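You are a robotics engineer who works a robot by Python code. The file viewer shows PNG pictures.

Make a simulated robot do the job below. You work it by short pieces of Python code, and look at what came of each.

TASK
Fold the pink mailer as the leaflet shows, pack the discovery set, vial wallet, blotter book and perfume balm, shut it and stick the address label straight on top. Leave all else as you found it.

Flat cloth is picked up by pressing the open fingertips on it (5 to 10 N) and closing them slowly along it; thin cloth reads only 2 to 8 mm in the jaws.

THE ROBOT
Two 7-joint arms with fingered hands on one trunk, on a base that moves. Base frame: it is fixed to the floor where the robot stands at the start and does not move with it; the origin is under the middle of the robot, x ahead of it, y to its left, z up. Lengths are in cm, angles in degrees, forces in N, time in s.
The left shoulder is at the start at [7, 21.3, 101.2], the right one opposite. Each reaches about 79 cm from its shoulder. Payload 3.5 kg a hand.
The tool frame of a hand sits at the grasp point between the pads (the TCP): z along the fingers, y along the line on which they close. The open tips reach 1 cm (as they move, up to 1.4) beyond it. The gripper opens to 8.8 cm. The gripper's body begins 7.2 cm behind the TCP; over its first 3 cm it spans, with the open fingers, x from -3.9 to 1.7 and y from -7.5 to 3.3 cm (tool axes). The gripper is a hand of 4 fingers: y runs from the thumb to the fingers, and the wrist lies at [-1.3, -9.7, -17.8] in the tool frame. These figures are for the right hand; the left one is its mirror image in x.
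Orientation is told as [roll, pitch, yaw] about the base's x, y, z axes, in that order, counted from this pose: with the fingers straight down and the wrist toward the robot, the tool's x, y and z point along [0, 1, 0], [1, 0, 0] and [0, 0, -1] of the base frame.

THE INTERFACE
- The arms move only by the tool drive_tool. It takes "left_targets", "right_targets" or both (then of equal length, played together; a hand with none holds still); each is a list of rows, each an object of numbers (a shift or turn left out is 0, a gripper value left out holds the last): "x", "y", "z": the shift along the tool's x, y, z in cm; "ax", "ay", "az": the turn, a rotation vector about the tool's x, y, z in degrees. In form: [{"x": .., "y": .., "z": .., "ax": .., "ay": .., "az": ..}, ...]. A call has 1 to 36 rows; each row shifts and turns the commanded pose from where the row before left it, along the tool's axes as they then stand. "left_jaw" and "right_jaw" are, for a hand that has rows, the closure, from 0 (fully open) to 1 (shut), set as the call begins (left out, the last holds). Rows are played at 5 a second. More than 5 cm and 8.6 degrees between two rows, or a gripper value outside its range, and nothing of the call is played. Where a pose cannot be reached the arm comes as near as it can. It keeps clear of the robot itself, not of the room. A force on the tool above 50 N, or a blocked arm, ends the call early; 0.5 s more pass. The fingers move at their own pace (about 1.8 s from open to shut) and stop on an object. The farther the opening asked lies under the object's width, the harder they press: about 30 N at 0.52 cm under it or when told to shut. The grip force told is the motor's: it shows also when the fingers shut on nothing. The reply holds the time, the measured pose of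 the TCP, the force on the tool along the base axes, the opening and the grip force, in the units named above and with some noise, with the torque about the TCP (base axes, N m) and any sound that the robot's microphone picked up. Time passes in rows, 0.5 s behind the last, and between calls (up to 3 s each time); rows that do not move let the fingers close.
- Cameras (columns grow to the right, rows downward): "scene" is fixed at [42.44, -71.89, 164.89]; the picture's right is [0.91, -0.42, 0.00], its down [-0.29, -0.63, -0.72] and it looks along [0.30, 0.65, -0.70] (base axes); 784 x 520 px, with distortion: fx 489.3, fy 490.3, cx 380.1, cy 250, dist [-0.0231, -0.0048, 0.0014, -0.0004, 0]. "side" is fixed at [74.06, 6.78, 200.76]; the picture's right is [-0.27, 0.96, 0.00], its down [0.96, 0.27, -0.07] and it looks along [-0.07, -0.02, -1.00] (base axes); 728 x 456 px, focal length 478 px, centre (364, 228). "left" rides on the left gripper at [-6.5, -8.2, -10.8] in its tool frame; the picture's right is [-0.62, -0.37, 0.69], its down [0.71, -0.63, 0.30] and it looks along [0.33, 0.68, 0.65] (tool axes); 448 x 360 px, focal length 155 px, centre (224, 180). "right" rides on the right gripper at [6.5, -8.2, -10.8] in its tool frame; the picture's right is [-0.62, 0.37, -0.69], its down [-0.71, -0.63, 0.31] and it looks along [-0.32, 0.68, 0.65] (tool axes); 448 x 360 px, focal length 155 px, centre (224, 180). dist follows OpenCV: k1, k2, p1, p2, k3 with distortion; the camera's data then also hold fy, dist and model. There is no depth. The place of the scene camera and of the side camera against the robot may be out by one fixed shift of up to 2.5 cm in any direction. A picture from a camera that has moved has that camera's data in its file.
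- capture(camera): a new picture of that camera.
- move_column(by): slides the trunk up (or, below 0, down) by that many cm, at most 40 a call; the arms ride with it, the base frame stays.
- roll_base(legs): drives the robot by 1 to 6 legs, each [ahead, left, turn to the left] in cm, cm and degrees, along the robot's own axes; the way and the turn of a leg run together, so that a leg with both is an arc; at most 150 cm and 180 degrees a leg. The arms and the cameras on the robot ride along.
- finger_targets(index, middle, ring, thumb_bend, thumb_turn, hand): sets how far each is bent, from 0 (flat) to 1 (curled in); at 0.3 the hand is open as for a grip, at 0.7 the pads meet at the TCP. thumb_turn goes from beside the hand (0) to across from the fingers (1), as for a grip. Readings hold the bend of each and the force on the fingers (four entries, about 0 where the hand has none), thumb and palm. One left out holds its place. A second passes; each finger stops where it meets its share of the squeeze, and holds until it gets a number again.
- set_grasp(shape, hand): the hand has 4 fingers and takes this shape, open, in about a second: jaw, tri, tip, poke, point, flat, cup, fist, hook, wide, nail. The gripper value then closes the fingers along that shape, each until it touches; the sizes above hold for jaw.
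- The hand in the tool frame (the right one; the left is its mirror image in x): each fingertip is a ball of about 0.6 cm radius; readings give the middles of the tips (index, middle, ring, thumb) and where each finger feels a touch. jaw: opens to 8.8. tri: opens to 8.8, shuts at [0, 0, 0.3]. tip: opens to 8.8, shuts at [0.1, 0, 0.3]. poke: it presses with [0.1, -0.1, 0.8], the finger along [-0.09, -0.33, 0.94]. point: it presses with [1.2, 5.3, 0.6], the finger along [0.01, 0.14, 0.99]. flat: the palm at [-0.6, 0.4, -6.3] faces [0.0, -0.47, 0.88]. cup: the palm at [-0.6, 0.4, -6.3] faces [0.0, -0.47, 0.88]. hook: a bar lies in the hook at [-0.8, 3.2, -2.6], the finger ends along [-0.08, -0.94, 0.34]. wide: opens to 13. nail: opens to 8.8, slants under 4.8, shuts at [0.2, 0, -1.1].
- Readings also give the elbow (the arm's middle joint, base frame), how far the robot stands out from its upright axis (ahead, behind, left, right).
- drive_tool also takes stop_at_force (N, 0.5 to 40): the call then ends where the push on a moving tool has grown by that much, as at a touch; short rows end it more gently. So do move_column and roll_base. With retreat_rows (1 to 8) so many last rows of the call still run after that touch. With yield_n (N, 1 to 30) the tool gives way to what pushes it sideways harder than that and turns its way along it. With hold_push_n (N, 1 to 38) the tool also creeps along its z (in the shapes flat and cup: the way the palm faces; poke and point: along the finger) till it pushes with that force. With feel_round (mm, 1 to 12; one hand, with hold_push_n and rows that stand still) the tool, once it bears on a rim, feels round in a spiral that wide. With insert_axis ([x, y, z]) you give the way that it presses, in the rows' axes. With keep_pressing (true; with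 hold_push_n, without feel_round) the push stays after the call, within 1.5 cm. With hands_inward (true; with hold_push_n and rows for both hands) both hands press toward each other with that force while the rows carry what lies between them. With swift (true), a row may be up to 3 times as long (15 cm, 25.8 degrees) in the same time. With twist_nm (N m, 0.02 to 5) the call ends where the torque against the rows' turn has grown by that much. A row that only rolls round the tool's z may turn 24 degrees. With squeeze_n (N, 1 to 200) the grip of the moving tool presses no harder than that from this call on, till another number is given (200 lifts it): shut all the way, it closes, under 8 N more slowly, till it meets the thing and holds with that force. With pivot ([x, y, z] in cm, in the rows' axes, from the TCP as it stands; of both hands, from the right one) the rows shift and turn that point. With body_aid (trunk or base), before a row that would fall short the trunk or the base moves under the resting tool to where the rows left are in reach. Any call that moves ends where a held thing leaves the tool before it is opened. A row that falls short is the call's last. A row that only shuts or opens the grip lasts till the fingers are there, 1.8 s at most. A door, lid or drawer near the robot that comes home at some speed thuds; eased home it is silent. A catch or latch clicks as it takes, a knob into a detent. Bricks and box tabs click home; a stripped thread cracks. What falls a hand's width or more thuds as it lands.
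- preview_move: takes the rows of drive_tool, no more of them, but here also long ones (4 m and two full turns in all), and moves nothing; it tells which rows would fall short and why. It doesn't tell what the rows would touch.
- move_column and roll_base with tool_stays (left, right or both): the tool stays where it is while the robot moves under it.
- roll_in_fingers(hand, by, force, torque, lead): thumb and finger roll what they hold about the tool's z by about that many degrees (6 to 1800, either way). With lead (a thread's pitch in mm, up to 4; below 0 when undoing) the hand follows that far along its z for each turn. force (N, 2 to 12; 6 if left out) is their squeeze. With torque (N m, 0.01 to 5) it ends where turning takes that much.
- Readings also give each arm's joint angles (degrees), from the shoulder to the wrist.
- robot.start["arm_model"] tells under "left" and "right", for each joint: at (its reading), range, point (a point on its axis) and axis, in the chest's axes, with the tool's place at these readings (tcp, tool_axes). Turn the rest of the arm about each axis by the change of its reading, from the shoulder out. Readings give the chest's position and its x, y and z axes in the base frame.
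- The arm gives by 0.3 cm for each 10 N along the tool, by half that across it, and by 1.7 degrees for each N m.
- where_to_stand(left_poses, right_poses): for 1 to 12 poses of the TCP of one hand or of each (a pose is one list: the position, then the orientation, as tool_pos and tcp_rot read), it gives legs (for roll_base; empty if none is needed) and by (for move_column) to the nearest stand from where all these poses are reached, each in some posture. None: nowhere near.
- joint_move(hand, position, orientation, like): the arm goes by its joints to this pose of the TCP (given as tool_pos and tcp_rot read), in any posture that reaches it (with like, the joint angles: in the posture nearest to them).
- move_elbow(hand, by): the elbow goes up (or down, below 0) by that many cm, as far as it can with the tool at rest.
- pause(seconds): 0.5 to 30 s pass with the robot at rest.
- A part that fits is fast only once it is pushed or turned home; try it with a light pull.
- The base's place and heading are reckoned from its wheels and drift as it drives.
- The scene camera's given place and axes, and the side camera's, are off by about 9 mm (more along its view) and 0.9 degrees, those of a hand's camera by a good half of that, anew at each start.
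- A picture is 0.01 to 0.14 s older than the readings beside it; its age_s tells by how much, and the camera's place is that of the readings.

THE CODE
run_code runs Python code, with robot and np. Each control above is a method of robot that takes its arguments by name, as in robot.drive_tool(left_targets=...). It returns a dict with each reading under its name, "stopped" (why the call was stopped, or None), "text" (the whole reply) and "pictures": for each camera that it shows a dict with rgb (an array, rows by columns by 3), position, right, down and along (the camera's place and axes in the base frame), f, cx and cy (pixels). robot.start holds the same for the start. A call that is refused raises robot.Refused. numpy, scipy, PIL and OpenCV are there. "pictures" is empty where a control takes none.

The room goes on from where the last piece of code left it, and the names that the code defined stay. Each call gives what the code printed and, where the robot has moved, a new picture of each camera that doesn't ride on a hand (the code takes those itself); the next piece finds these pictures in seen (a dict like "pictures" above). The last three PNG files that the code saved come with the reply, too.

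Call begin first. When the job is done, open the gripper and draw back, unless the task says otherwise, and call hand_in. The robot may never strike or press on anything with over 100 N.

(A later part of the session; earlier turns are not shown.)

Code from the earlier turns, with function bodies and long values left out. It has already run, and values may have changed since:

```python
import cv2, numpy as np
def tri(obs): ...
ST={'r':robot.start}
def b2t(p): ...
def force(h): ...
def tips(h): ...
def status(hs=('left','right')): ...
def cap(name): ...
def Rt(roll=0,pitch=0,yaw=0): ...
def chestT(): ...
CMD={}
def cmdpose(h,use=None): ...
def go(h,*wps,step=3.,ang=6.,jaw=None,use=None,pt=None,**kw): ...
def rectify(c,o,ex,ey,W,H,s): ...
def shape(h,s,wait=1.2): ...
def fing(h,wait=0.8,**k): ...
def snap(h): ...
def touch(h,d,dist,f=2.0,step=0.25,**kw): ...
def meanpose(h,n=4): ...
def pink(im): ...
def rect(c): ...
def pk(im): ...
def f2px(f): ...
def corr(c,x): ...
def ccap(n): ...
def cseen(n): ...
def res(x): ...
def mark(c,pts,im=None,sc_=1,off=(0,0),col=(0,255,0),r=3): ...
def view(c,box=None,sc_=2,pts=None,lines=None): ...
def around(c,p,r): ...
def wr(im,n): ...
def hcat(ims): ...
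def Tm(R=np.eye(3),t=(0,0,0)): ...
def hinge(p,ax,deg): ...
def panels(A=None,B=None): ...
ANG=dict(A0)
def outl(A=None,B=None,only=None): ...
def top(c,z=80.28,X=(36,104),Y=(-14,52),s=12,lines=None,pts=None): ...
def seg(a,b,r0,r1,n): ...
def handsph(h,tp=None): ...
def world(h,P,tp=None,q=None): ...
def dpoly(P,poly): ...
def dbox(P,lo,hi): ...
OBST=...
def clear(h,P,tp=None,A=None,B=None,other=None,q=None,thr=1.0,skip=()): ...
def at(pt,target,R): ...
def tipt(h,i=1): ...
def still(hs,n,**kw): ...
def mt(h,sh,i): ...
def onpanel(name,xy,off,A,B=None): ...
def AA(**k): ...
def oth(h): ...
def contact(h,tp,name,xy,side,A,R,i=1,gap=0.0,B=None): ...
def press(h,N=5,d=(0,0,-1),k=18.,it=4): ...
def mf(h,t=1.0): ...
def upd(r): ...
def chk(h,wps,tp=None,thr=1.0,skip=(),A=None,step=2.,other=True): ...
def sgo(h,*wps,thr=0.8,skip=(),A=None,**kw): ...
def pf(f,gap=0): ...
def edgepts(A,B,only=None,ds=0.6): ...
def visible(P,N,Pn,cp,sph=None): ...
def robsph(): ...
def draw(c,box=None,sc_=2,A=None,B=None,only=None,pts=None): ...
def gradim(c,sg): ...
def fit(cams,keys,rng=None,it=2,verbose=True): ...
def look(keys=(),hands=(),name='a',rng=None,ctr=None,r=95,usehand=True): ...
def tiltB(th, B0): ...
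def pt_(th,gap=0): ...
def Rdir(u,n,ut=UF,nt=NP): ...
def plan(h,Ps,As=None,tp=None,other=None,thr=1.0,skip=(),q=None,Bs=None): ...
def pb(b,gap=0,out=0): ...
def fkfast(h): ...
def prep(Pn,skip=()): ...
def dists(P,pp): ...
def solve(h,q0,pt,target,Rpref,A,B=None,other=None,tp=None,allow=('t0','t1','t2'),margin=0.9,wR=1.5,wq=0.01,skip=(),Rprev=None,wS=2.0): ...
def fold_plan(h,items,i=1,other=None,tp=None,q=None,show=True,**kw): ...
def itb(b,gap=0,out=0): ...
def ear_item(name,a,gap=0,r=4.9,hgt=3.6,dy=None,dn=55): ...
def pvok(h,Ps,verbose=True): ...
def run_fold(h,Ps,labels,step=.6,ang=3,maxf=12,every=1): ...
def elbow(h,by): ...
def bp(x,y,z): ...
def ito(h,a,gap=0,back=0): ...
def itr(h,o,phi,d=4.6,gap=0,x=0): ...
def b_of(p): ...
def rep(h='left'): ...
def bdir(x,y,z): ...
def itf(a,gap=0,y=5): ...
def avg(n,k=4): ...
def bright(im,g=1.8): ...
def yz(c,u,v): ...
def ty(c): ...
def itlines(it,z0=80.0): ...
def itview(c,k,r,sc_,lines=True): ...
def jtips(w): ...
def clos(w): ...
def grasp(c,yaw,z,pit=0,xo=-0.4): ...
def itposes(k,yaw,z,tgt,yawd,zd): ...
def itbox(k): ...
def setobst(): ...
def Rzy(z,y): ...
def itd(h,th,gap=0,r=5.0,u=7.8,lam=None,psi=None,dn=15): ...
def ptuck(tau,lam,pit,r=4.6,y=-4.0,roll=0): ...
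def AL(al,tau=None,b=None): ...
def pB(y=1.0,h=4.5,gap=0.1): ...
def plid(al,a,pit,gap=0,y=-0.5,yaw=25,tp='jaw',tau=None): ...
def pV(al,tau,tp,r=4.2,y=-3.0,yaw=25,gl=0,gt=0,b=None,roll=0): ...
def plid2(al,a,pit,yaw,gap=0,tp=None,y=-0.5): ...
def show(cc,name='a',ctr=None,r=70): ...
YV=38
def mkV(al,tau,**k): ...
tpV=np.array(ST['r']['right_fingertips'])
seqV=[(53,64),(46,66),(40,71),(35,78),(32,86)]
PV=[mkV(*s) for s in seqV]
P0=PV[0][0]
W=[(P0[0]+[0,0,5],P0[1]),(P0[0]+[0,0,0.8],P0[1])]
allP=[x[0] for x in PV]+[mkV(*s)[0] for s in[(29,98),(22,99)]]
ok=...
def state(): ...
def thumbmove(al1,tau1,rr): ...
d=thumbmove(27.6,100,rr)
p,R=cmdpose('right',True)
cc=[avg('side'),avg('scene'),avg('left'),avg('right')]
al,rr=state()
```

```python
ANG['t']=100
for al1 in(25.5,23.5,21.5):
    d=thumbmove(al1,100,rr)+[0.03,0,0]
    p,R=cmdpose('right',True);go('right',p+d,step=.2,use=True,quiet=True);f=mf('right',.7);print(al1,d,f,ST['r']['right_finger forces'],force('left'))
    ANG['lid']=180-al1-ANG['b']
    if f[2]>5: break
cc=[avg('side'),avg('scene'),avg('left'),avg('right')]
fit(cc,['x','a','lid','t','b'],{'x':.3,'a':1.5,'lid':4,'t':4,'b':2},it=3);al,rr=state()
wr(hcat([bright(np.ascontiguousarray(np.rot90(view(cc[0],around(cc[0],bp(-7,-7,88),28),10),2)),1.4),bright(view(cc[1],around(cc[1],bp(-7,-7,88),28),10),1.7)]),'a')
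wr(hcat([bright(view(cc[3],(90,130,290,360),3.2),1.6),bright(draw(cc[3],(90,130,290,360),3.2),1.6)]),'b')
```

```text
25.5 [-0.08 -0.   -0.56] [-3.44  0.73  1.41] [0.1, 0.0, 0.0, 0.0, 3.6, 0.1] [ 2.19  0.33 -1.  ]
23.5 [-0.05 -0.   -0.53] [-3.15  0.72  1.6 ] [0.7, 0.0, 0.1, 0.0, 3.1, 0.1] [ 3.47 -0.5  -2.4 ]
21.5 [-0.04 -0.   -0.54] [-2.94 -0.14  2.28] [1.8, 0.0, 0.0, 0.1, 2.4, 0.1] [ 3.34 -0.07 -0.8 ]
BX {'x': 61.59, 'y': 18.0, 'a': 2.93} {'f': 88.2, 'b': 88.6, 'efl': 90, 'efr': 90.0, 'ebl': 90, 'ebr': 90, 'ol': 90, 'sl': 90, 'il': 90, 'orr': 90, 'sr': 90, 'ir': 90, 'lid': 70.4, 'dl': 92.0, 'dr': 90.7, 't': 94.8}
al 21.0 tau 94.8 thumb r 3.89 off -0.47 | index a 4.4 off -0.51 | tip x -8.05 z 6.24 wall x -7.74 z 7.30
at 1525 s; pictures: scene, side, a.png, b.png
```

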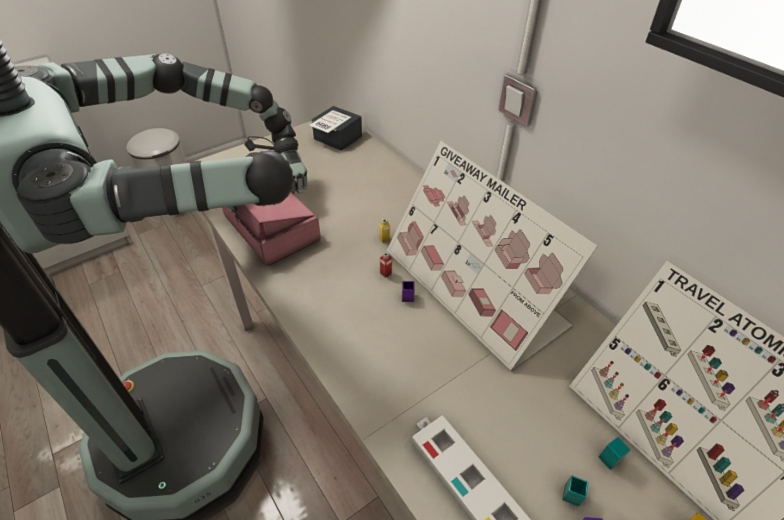

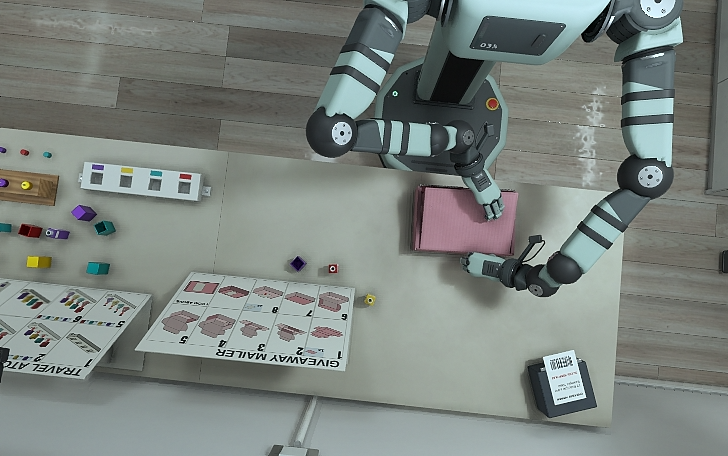

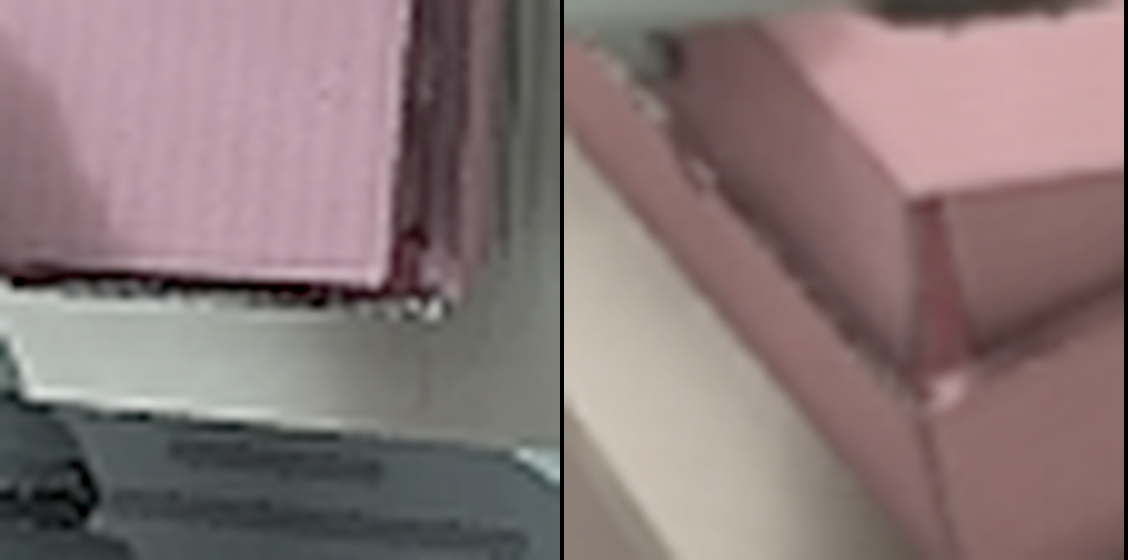

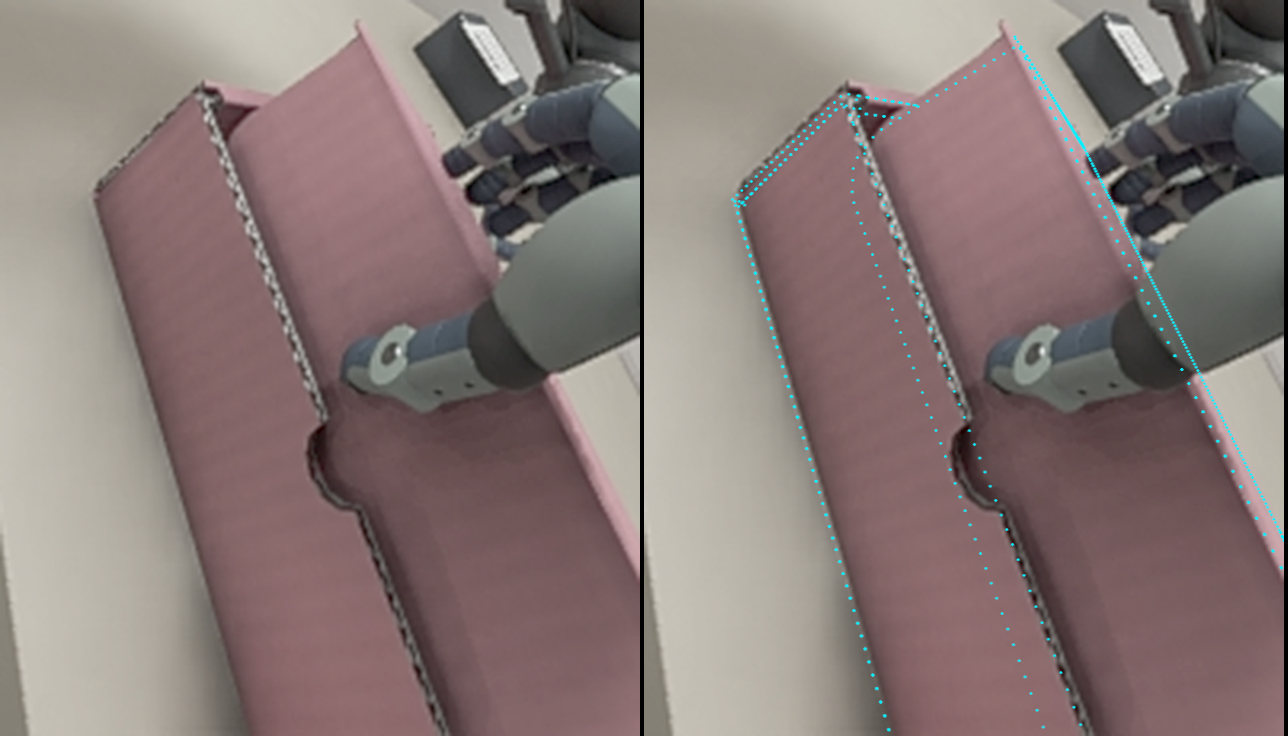

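```python
ANG['t']=99
ti=np.array(ST['r']['right_fingertips'][0]);p,R=cmdpose('right',True);c=p+R@ti
P1=at(ti,c+[0,0,-0.3],Rt(0,-4,YV+2))
print(pvok('right',[P1]))
go('right',P1,pt=ti,step=.5,ang=2,use=True,quiet=True);print(mf('right',.7),ST['r']['right_finger forces'],force('left'))
Tl=panels(ANG)['lid'][1];ix=(np.linalg.inv(Tl)@np.r_[tips('right')[0],1])[:3];print(ix)
for al1 in(16,12,8,5):
    tg=onpanel('lid',(ix[0],ix[1]),-0.72,AL(al1))
    P_=at(ti,tg,P1[1])
    if not pvok('right',[P_]): break
    go('right',P_,step=.25,use=True,quiet=True);f=mf('right',.6);print(al1,f,ST['r']['right_finger forces'],force('left').round(1))
    ANG['lid']=180-al1-ANG['b']
    if f[2]>9: break
ANG['t']=92
cc=[avg('side'),avg('scene'),avg('left'),avg('right')]
fit(cc,['x','a','y','lid','b','f'],{'x':.3,'y':.3,'a':1.5,'lid':4,'f':4,'b':2},it=3);show(cc)
```

```text
True
[-0.75  0.61  2.42] [2.7, 0.0, 0.0, 0.0, 0.8, 0.0] [ 2.07  0.25 -0.5 ]
[25.04  6.84 -0.18]
16 [-1.69 -1.19  3.17] [3.7, 0.0, 0.0, 0.1, 1.4, 0.1] [ 2.1  0.9 -0.1]
12 [-0.47 -0.23  2.74] [3.1, 0.0, 0.0, 0.1, 1.0, 0.0] [2.3 0.8 0.3]
8 [-0.99 -1.33  2.18] [2.7, 0.2, 0.0, 0.0, 1.5, 0.0] [ 2.   0.7 -0.5]
5 [-0.99 -0.48  2.05] [1.4, 1.6, 0.1, 0.0, 1.2, 0.0] [ 2.3 -0.1  0.1]
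BX {'x': 61.6, 'y': 18.39, 'a': 2.63} {'f': 86.9, 'b': 89.2, 'efl': 90, 'efr': 90.0, 'ebl': 90, 'ebr': 90, 'ol': 90, 'sl': 90, 'il': 90, 'orr': 90, 'sr': 90, 'ir': 90, 'lid': 86.6, 'dl': 92.0, 'dr': 90.7, 't': 92}
at 1534 s; pictures: scene, side, a.png, ah.png
```

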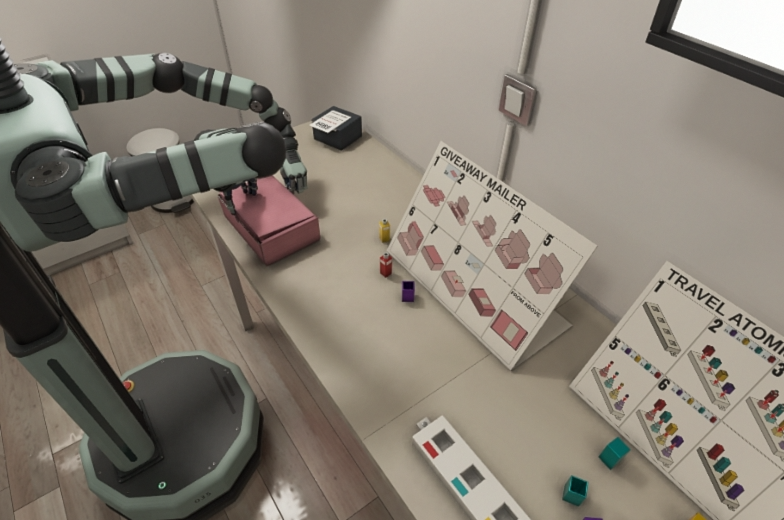

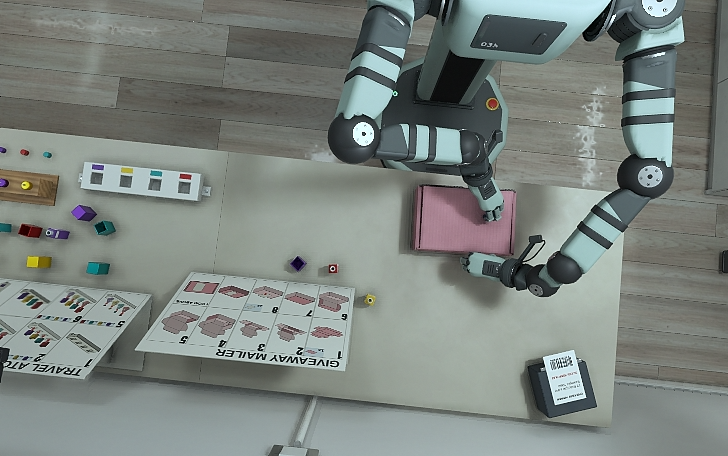

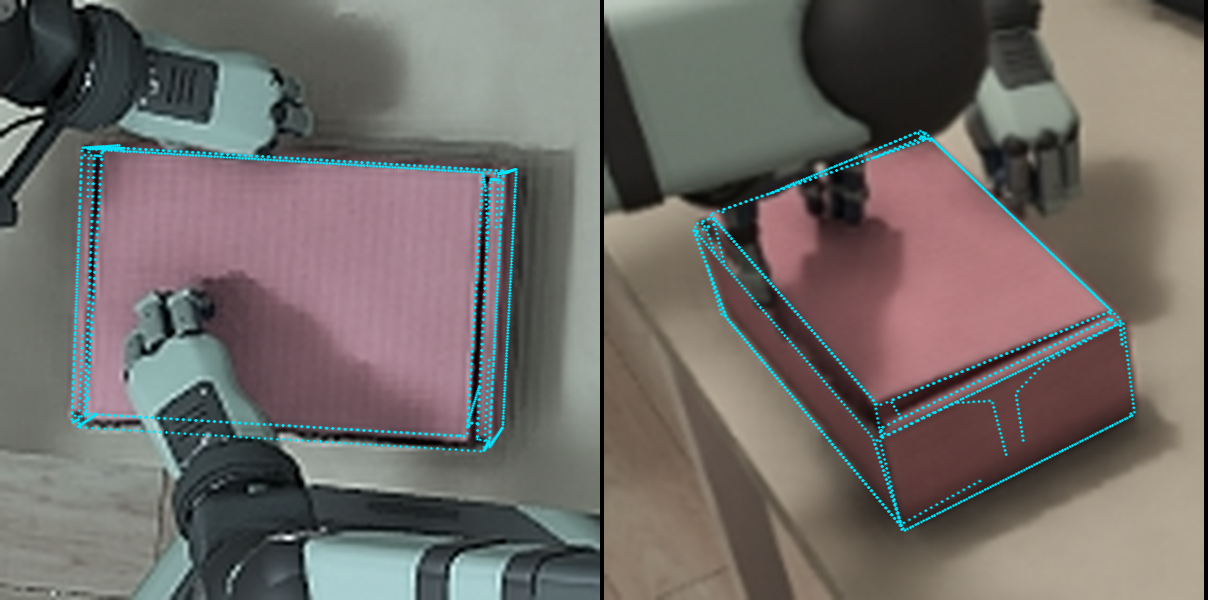

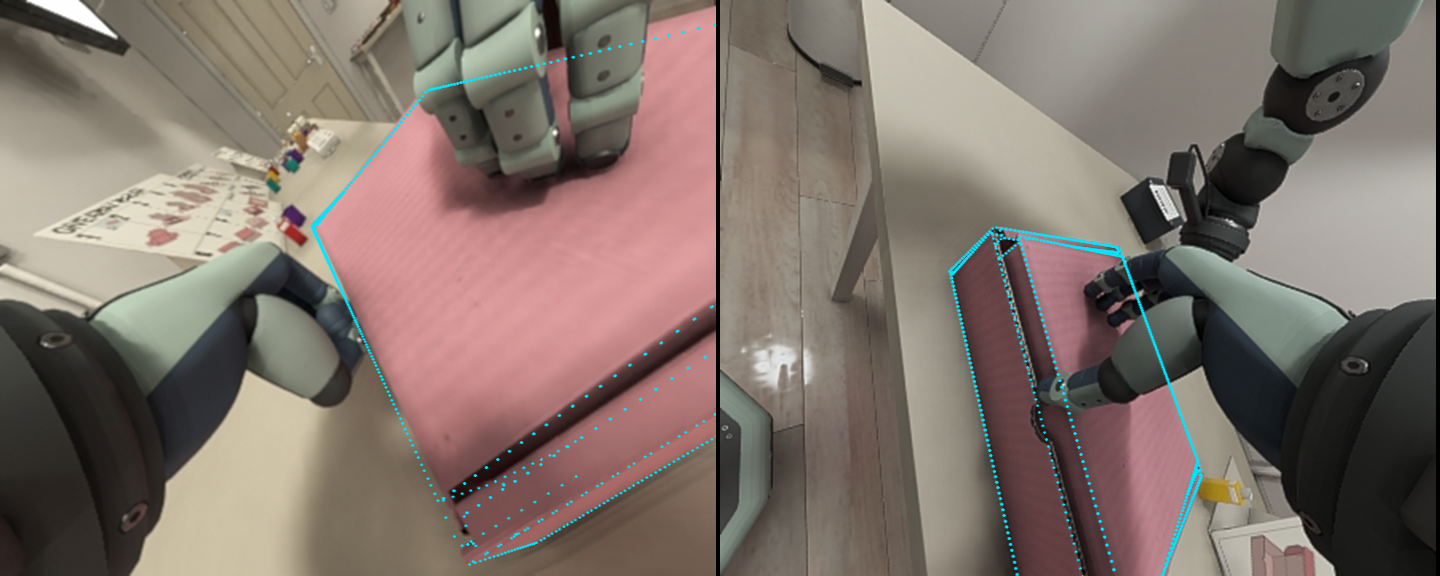

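```python
p,R=cmdpose('right',True)
go('right',p+[-0.5,0,0.3],p+[-0.5,0,4],step=.4,use=True,quiet=True)
p,R=cmdpose('left');go('left',p+[1.5,0,0],step=.5,quiet=True)
upd(robot.pause(seconds=3))
cc=[avg('side'),avg('scene'),avg('left'),avg('right')]
fit(cc,['lid','x','a','y','lid','b','f'],{'x':.3,'y':.3,'a':1.5,'lid':8,'f':3,'b':2},it=3);show(cc)
```

```text
STOPPED: stopped in row 4 (right hand): the held thing left the tool; the commanded pose is now the measured one
BX {'x': 61.61, 'y': 18.39, 'a': 2.63} {'f': 86.3, 'b': 89.8, 'efl': 90, 'efr': 90.0, 'ebl': 90, 'ebr': 90, 'ol': 90, 'sl': 90, 'il': 90, 'orr': 90, 'sr': 90, 'ir': 90, 'lid': 85.0, 'dl': 92.0, 'dr': 90.7, 't': 92}
at 1539 s; pictures: scene, side, a.png, ah.png
```

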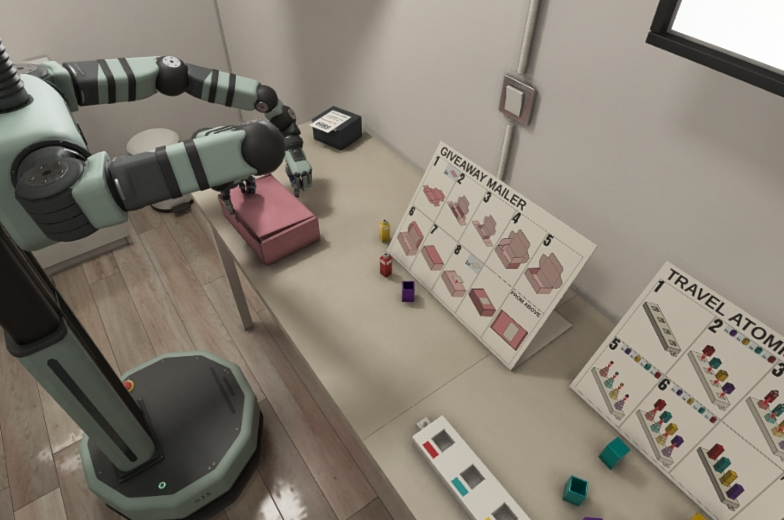

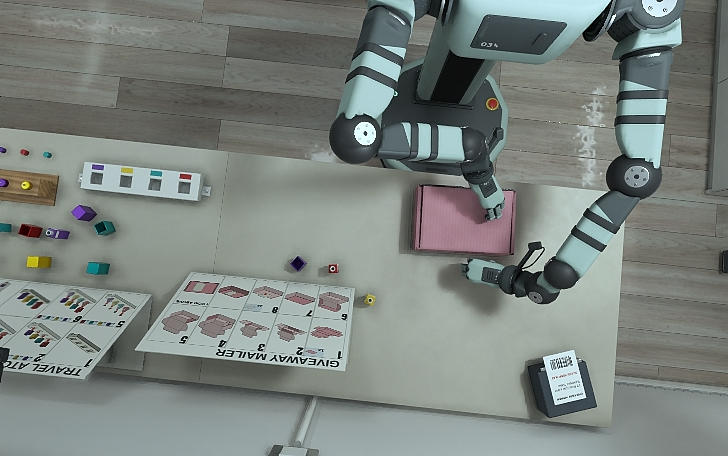

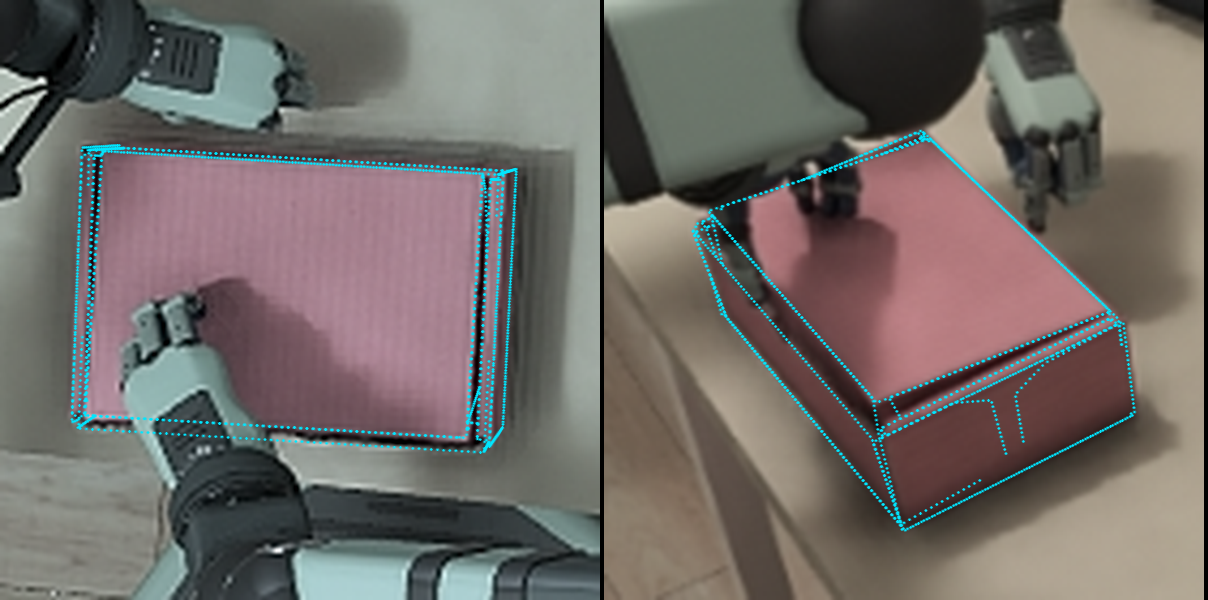

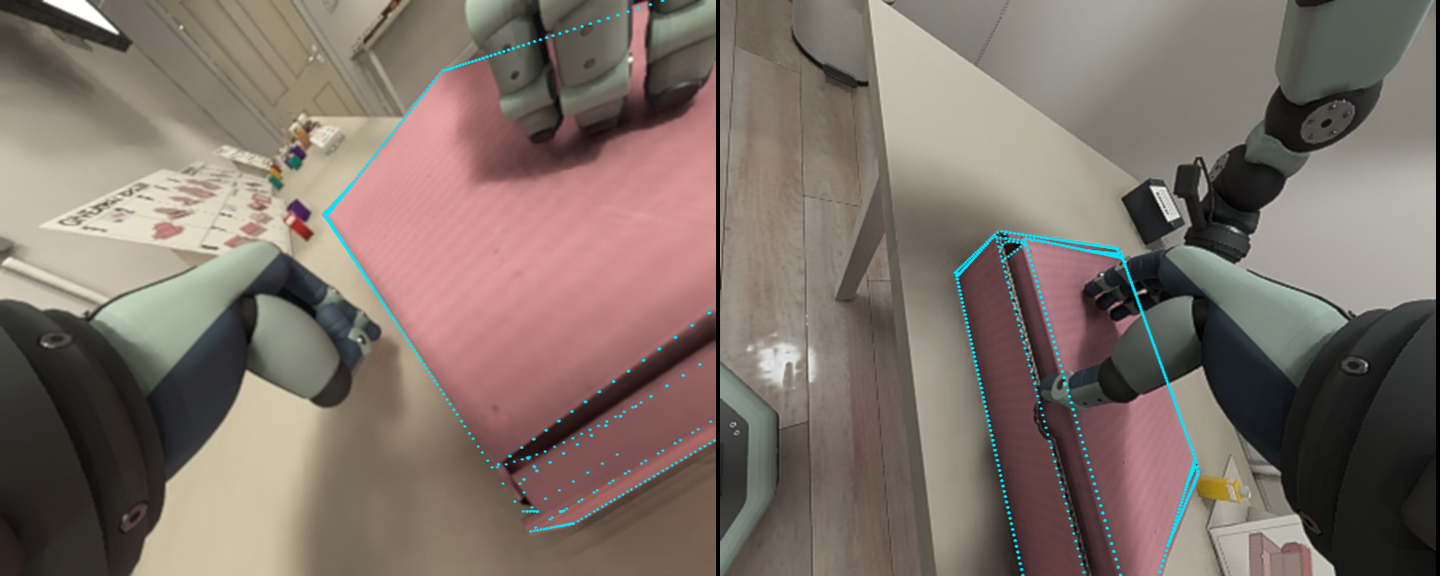

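```python
p,R=cmdpose('right');go('right',p+[0,0,4.5],step=.8,quiet=True)
p,R=cmdpose('left')
W=[(p+[0,2,4],R),(np.array([68,40,93.]),Rt(0,-10,-85)),(np.array([60,46,93.]),Rt(0,-10,-80))]
print(pvok('left',W));sgo('left',*W,quiet=True)
shape('right','poke',2.0)
cc=[avg('side'),avg('scene'),avg('left'),avg('right')]
fit(cc,['lid','x','a','y','lid','b','f'],{'x':.3,'y':.3,'a':1.5,'lid':5,'f':3,'b':2},it=2)
tg=onpanel('lid',(29.85-1.8,0),-0.75,{})
Pp=at(tipt('right',0),tg+[0,0,0.5],Rt(0,-12,65))
W=[(Pp[0]+[0,0,2.5],Pp[1]),Pp];ok=pvok('right',W+[(Pp[0]-[0,0,3],Pp[1])]);print(ok)
if ok:
    sgo('right',*W,thr=.3,step=1.5,quiet=True);f0=mf('right',1)
    for i in range(12):
        p,R=cmdpose('right',True);go('right',p+[0,0,-0.22],use=True,quiet=True);f=mf('right',.5)-f0
        print(b_of(tips('right')[0]),f.round(1),ST['r']['right_finger forces'][0])
        if f[2]>7 or 'right' not in CMD: break
    ANG['lid']=90
    cc=[avg('side'),avg('scene'),avg('left'),avg('right')]
    fit(cc,['lid','x','a','y','lid','b','f'],{'x':.3,'y':.3,'a':1.5,'lid':5,'f':3,'b':2},it=2);show(cc)
```

```text
True
BX {'x': 61.6, 'y': 18.39, 'a': 2.63} {'f': 86.3, 'b': 89.4, 'efl': 90, 'efr': 90.0, 'ebl': 90, 'ebr': 90, 'ol': 90, 'sl': 90, 'il': 90, 'orr': 90, 'sr': 90, 'ir': 90, 'lid': 86.5, 'dl': 92.0, 'dr': 90.7, 't': 92}
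True
[-5.37  0.13  9.36] [0.1 0.3 0.2] 0.0
[-5.26  0.09  9.03] [ 0.5 -0.   0.2] 0.0
[-5.19  0.11  8.99] [0.5 0.1 1.4] 1.1
[-5.14  0.08  8.74] [-0.5  0.7  1.4] 0.7
[-5.18 -0.04  8.46] [-0.2  0.4  0.9] 1.1
[-5.23 -0.08  8.18] [0.3 0.2 1. ] 1.0
[-5.35 -0.08  7.93] [-0.5  0.3  0.7] 0.9
[-5.31  0.02  7.93] [0.3 0.4 1.3] 0.4
[-5.35 -0.05  7.6 ] [0.3 0.4 1.1] 0.7
[-5.28 -0.21  7.69] [0.2 0.1 3.1] 3.2
[-5.28 -0.01  7.5 ] [-1.2 -2.2  9.8] 9.6
BX {'x': 61.61, 'y': 18.34, 'a': 2.33} {'f': 87.0, 'b': 89.2, 'efl': 90, 'efr': 90.0, 'ebl': 90, 'ebr': 90, 'ol': 90, 'sl': 90, 'il': 90, 'orr': 90, 'sr': 90, 'ir': 90, 'lid': 93.0, 'dl': 92.0, 'dr': 90.7, 't': 92}
at 1563 s; pictures: scene, side, a.png, ah.png
```

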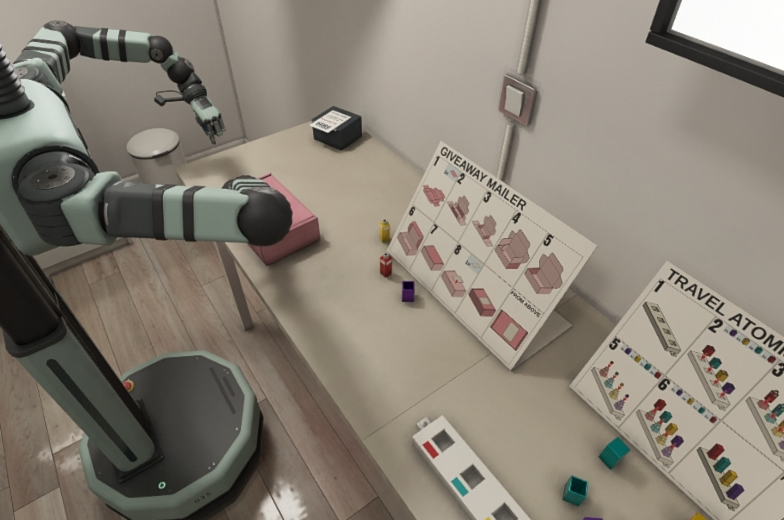

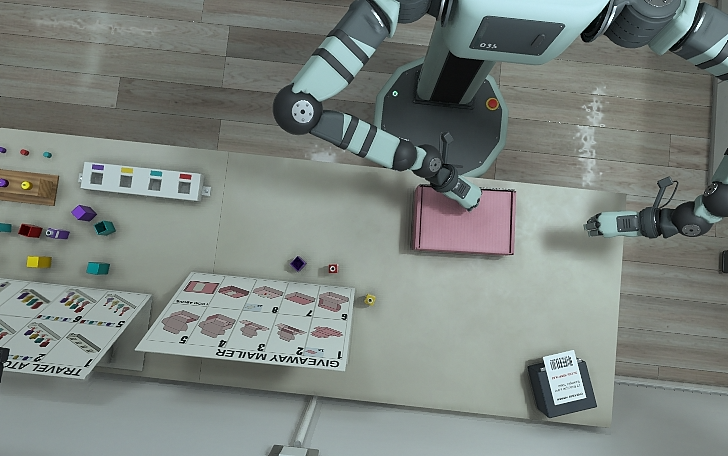

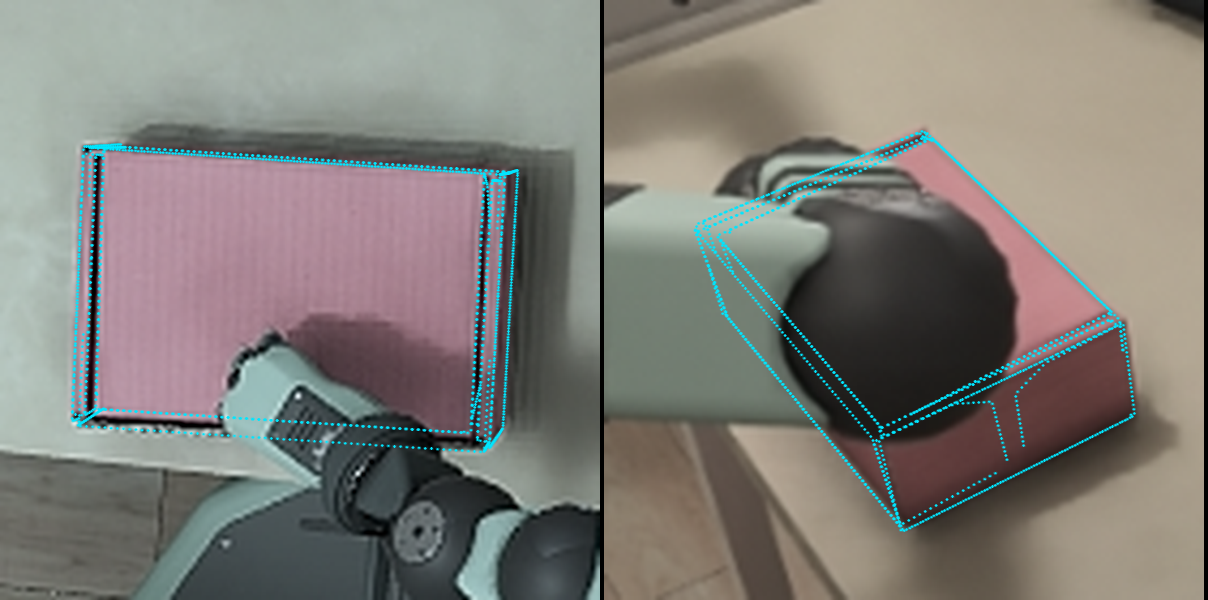

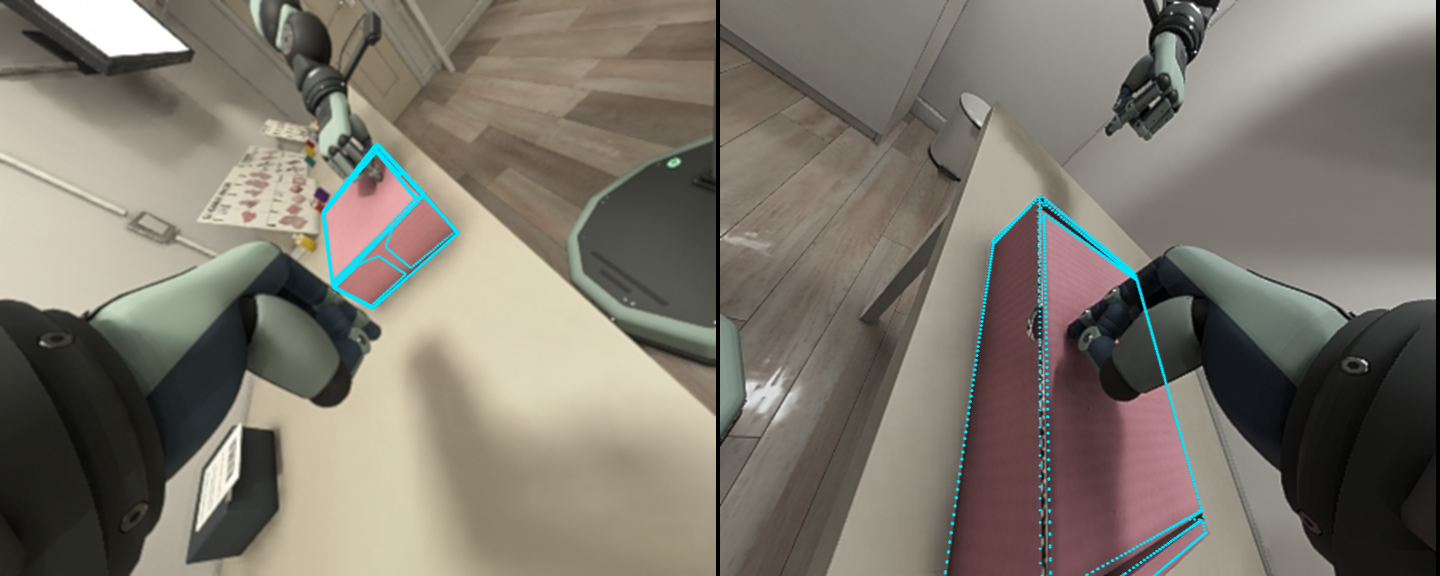

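```python
p,R=cmdpose('right',True);go('right',p+[0,0,1],p+[0,0,5],step=.6,use=True,quiet=True)
W=[(np.array([56,-6,95.]),Rt(0,-12,60))];print(pvok('right',W));sgo('right',*W,quiet=True)
upd(robot.pause(seconds=5))
cc=[avg('side',6),avg('scene',6),avg('left'),avg('right')]
fit(cc,['lid','x','a','y','lid','b','f'],{'x':.3,'y':.3,'a':1.5,'lid':5,'f':3,'b':2},it=2)
wr(hcat([bright(view(cc[1],around(cc[1],bp(0,0,85),60),5),1.3),bright(view(cc[3],(100,20,330,280),2.3),1.4)]),'a')
cd,cs,cl=cc[:3];ctr=[98,46,87]
wr(hcat([bright(np.ascontiguousarray(np.rot90(view(cd,around(cd,ctr,45),7),2)),1.5),bright(view(cs,around(cs,ctr,35),9),1.7)]),'b')
```

```text
True
BX {'x': 61.55, 'y': 18.37, 'a': 2.33} {'f': 88.0, 'b': 89.4, 'efl': 90, 'efr': 90.0, 'ebl': 90, 'ebr': 90, 'ol': 90, 'sl': 90, 'il': 90, 'orr': 90, 'sr': 90, 'ir': 90, 'lid': 92.5, 'dl': 92.0, 'dr': 90.7, 't': 92}
at 1572 s; pictures: scene, side, a.png, b.png
```

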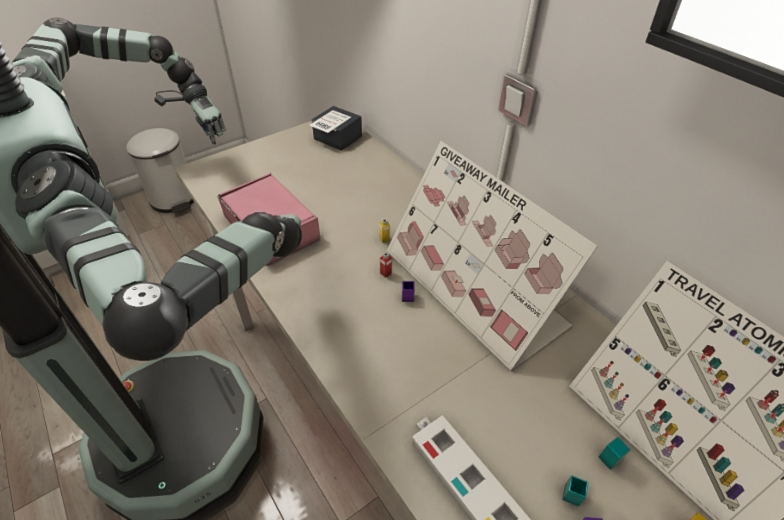

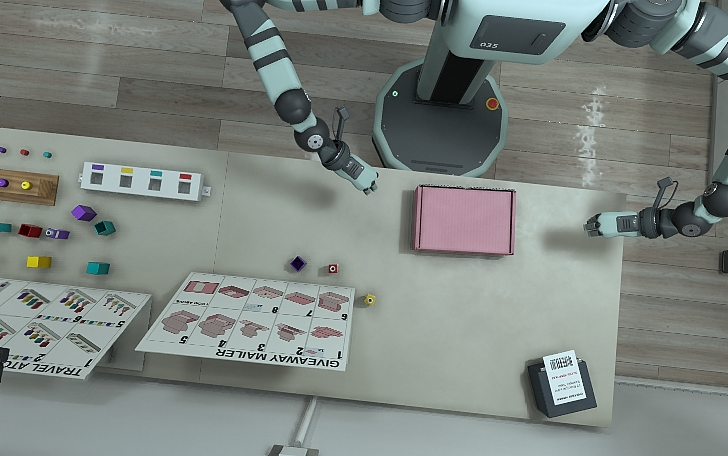

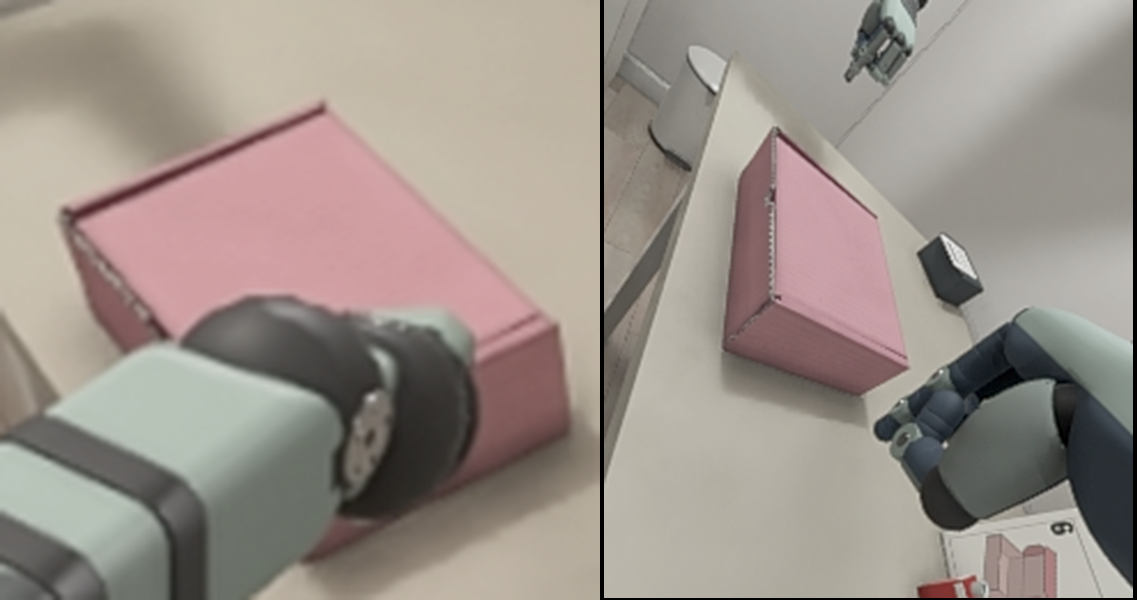

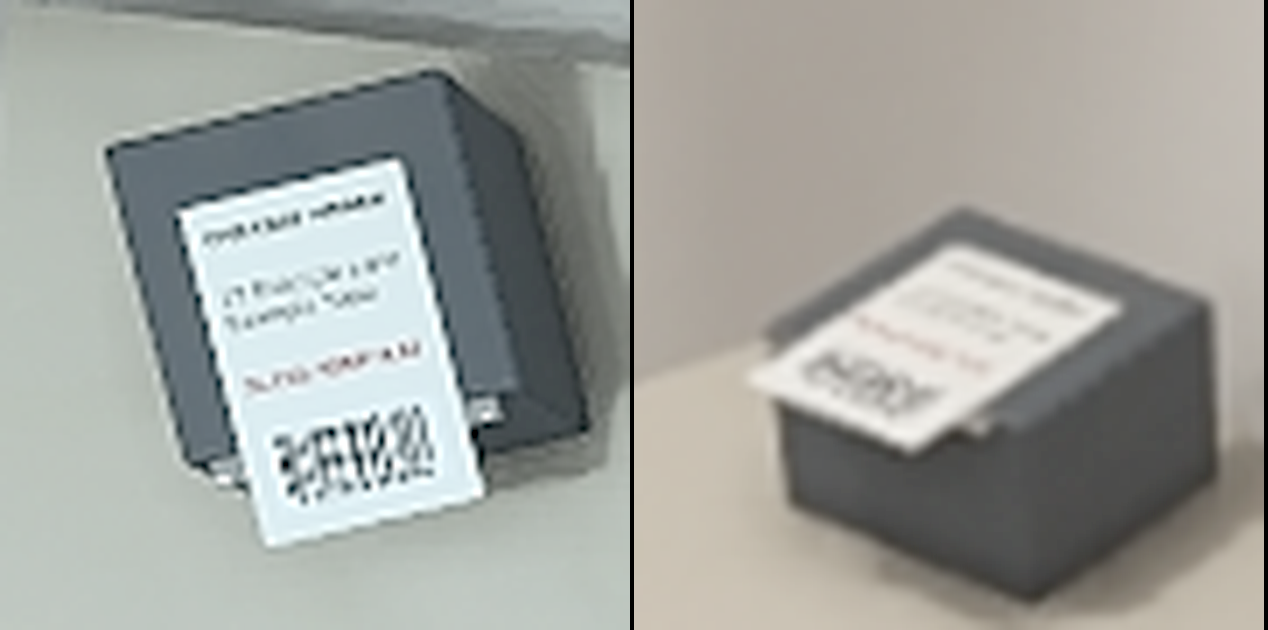

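```python
bd=around(cd,ctr,45);bs=around(cs,ctr,35)
sd=[(178,212),(398,158),(487,492),(267,547)];ss=[(955,243),(1125,305),(915,452),(750,378)]
LC=[]
for (x,y),(x2,y2) in zip(sd,ss):
    p,e=tri([(cd,bd[0]+(630-x)/7-.5,bd[1]+(630-y)/7-.5),(cs,bs[0]+(x2-634)/9-.5,bs[1]+y2/9-.5)]);LC.append(b2t(p));print(b2t(p),e)
LC=np.array(LC);ax=(LC[0]+LC[1]-LC[2]-LC[3])/2;print('len',np.linalg.norm(ax),'yaw',np.degrees(np.arctan2(ax[1],ax[0])),'wid',np.linalg.norm(LC[0]-LC[1]),np.linalg.norm(LC[2]-LC[3]))
r=upd(robot.move_column(by=-6));CMD.clear();print(chestT()[0]);status()
shape('left','jaw',0.5)
W=[(np.array([68,44,92.]),Rt(0,-25,-35)),(np.array([82,42,93.]),Rt(0,-45,10))]
ok=pvok('left',W);print(ok)
if ok:
    sgo('left',*W,jaw=0.55)
    cl=avg('left',6);wr(hcat([view(cl,None,1.8,pts=LC),bright(view(cl,around(cl,LC.mean(0),55),6),1.5)]),'a')
```

```text
[100.63  50.3   87.56] [0.05 0.05]
[103.21  43.09  87.53] [0.08 0.08]
[92.5  39.42 87.22] [0.01 0.01]
[89.96 46.47 87.57] [0.14 0.14]
len 11.328701373334798 yaw 19.34494723005321 wid 7.667306407613707 7.501747101229958
[ 17.19  18.29 114.19]
left p [59.82 45.68 86.99] rpy [ -0.4 -10.  -80.4] F [-0.8 -0.6 -0.4] open 0.0 g 0.0 ff [0.0, 0.0, 0.0, 0.1, 0.0, 0.0] q [ 101   73   64  100   42  -37 -132]
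right p [55.85 -6.08 88.9 ] rpy [  0.  -11.9  60. ] F [-0.1  0.   0.3] open 0.02 g 0.2 ff [0.1, 0.0, 0.1, 0.1, 0.1, 0.1] q [ 115   88   53  125   34  -13 -111]
True
left p [82.02 42.13 93.12] rpy [  0.1 -45.2  10.2] F [-0.1  0.3 -0.3] open 3.96 g 0.1 ff [0.0, 0.0, 0.0, 0.0, 0.1, 0.1] q [  80   49   67  101  -35   61 -101]
at 1580 s; pictures: scene, side, a.png
```

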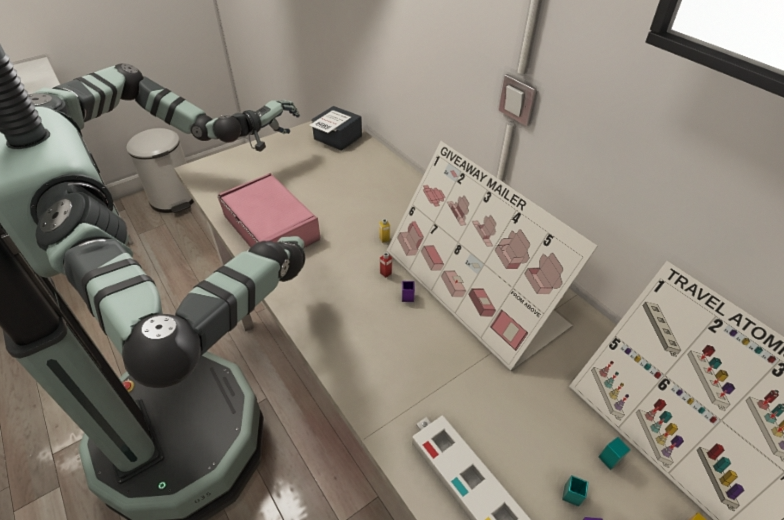

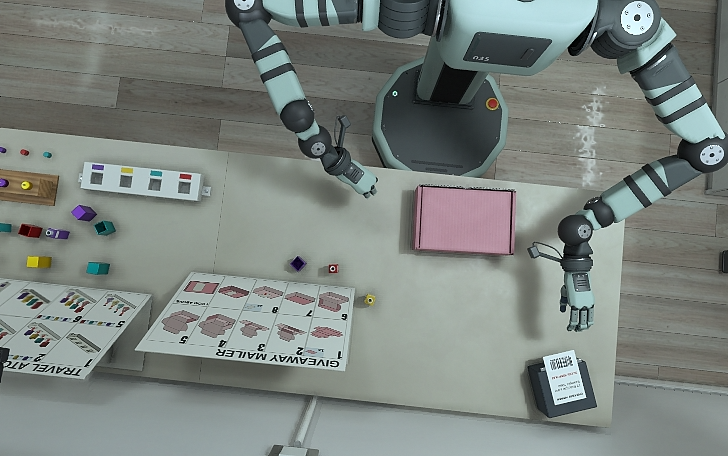

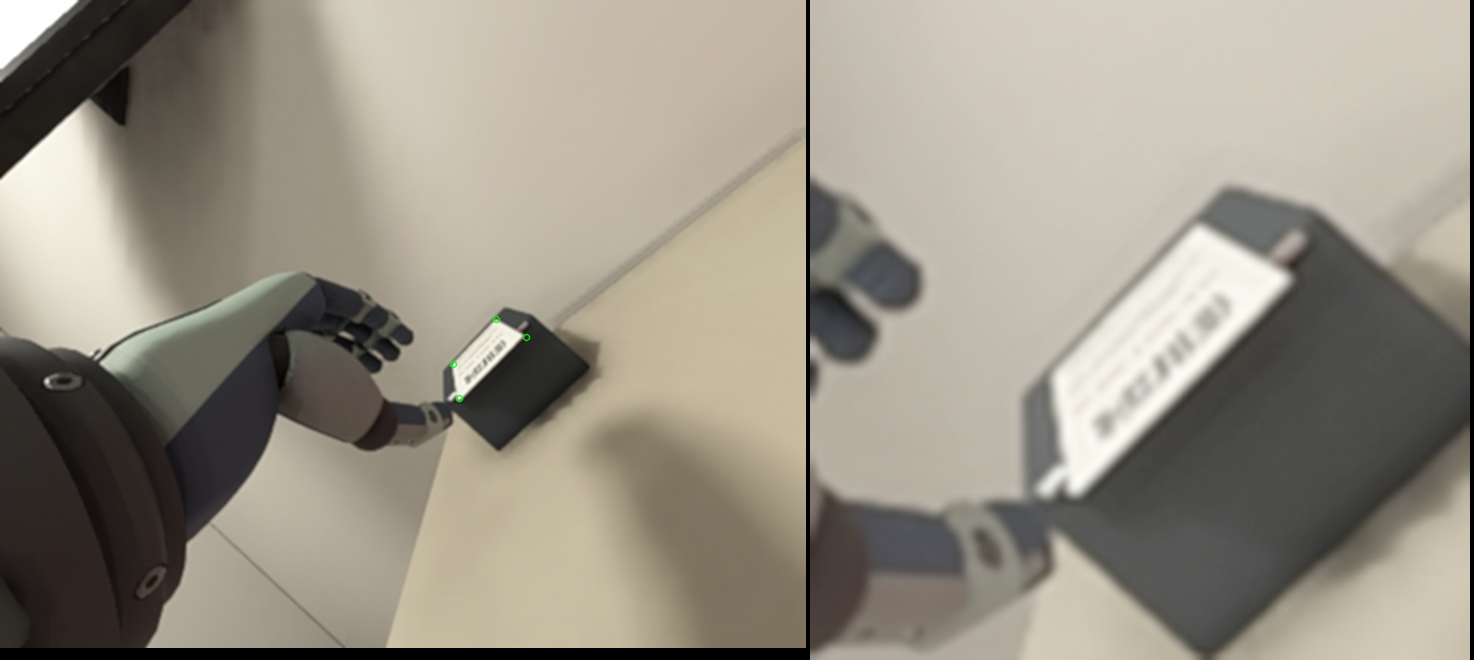

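```python
bl=around(cl,LC.mean(0),55)
hh=[(1052,378),(1200,224),(1293,278),(1072,497)]
LC2=[]
for (x,y),(x2,y2),(x3,y3) in zip(sd,ss,hh):
    p,e=tri([(cd,bd[0]+(630-x)/7-.5,bd[1]+(630-y)/7-.5),(cs,bs[0]+(x2-634)/9-.5,bs[1]+y2/9-.5),(cl,bl[0]+(x3-810)/6-.5,bl[1]+y3/6-.5)]);LC2.append(b2t(p));print(b2t(p),e)
LC2=np.array(LC2)
LY=19.3;lu=np.array([np.cos(np.radians(LY)),np.sin(np.radians(LY)),0]);lv=np.array([-lu[1],lu[0],0])
Ln=(LC2[2]+LC2[3])/2;Ln[2]=LC2[:,2].mean();print(Ln)
RG=Rt(0,-66,LY);G=at([0.15,0,0.3],Ln+lu*1.35,RG)
OBST.pop('disp',None)
q=plan('left',[(G[0]-lu*4,RG),G,(G[0]+[0,0,8],RG)],tp=jtips(3.5)*[-1,1,1],thr=3)
W=[(G[0]-lu*6+[0,0,2],RG),(G[0]-lu*3.2,RG)]
ok=pvok('left',W+[G,(G[0]+[0,0,8]+lu*2,RG)]);print(ok)
if ok:
    sgo('left',*W,jaw=0.62,step=1.5,ang=4)
    cl=avg('left',6);cs2=avg('scene');cd2=avg('side')
    wr(hcat([bright(view(cl,(170,120,330,280),4.3,pts=LC2),1.4),view(cs2,around(cs2,Ln,38),9,pts=np.vstack([LC2,tips('left')]))]),'a')
```

```text
[100.63  50.36  87.54] [0.04 0.08 0.07]
[103.19  43.02  87.58] [0.1  0.07 0.04]
[92.47 39.34 87.37] [0.02 0.09 0.07]
[89.98 46.62 87.46] [0.12 0.19 0.12]
[91.22 42.98 87.49]
0 [88.5 41.9 87.6] [ 68  19  48  49 -58  64 -91] 0.0 b[arm 2.3 wrist 2.4] ebl[arm 2.3 wrist 2.4] ol[arm 2.0 wrist 2.1] sl[arm 2.2 wrist 2.3] il[arm 2.8 wrist 2.8] table[arm 1.5 cam 2.3 wrist 2.3]
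1 [92.3 43.2 87.6] [ 65  14  54  34 -44  55 -79] 0.0 table[cam 2.3 wrist 2.3 arm 2.3]
2 [92.3 43.2 95.6] [ 78  24  54  57 -47  61 -90] 0.0 
True
left p [89.29 42.22 87.78] rpy [ -0.4 -65.9  19.7] F [ 0.  -0.5  0.2] open 3.42 g 0.0 ff [0.1, 0.1, 0.0, 0.0, 0.1, 0.0] q [ 66  19  54  46 -58  59 -94]
at 1582 s; pictures: scene, side, a.png
```

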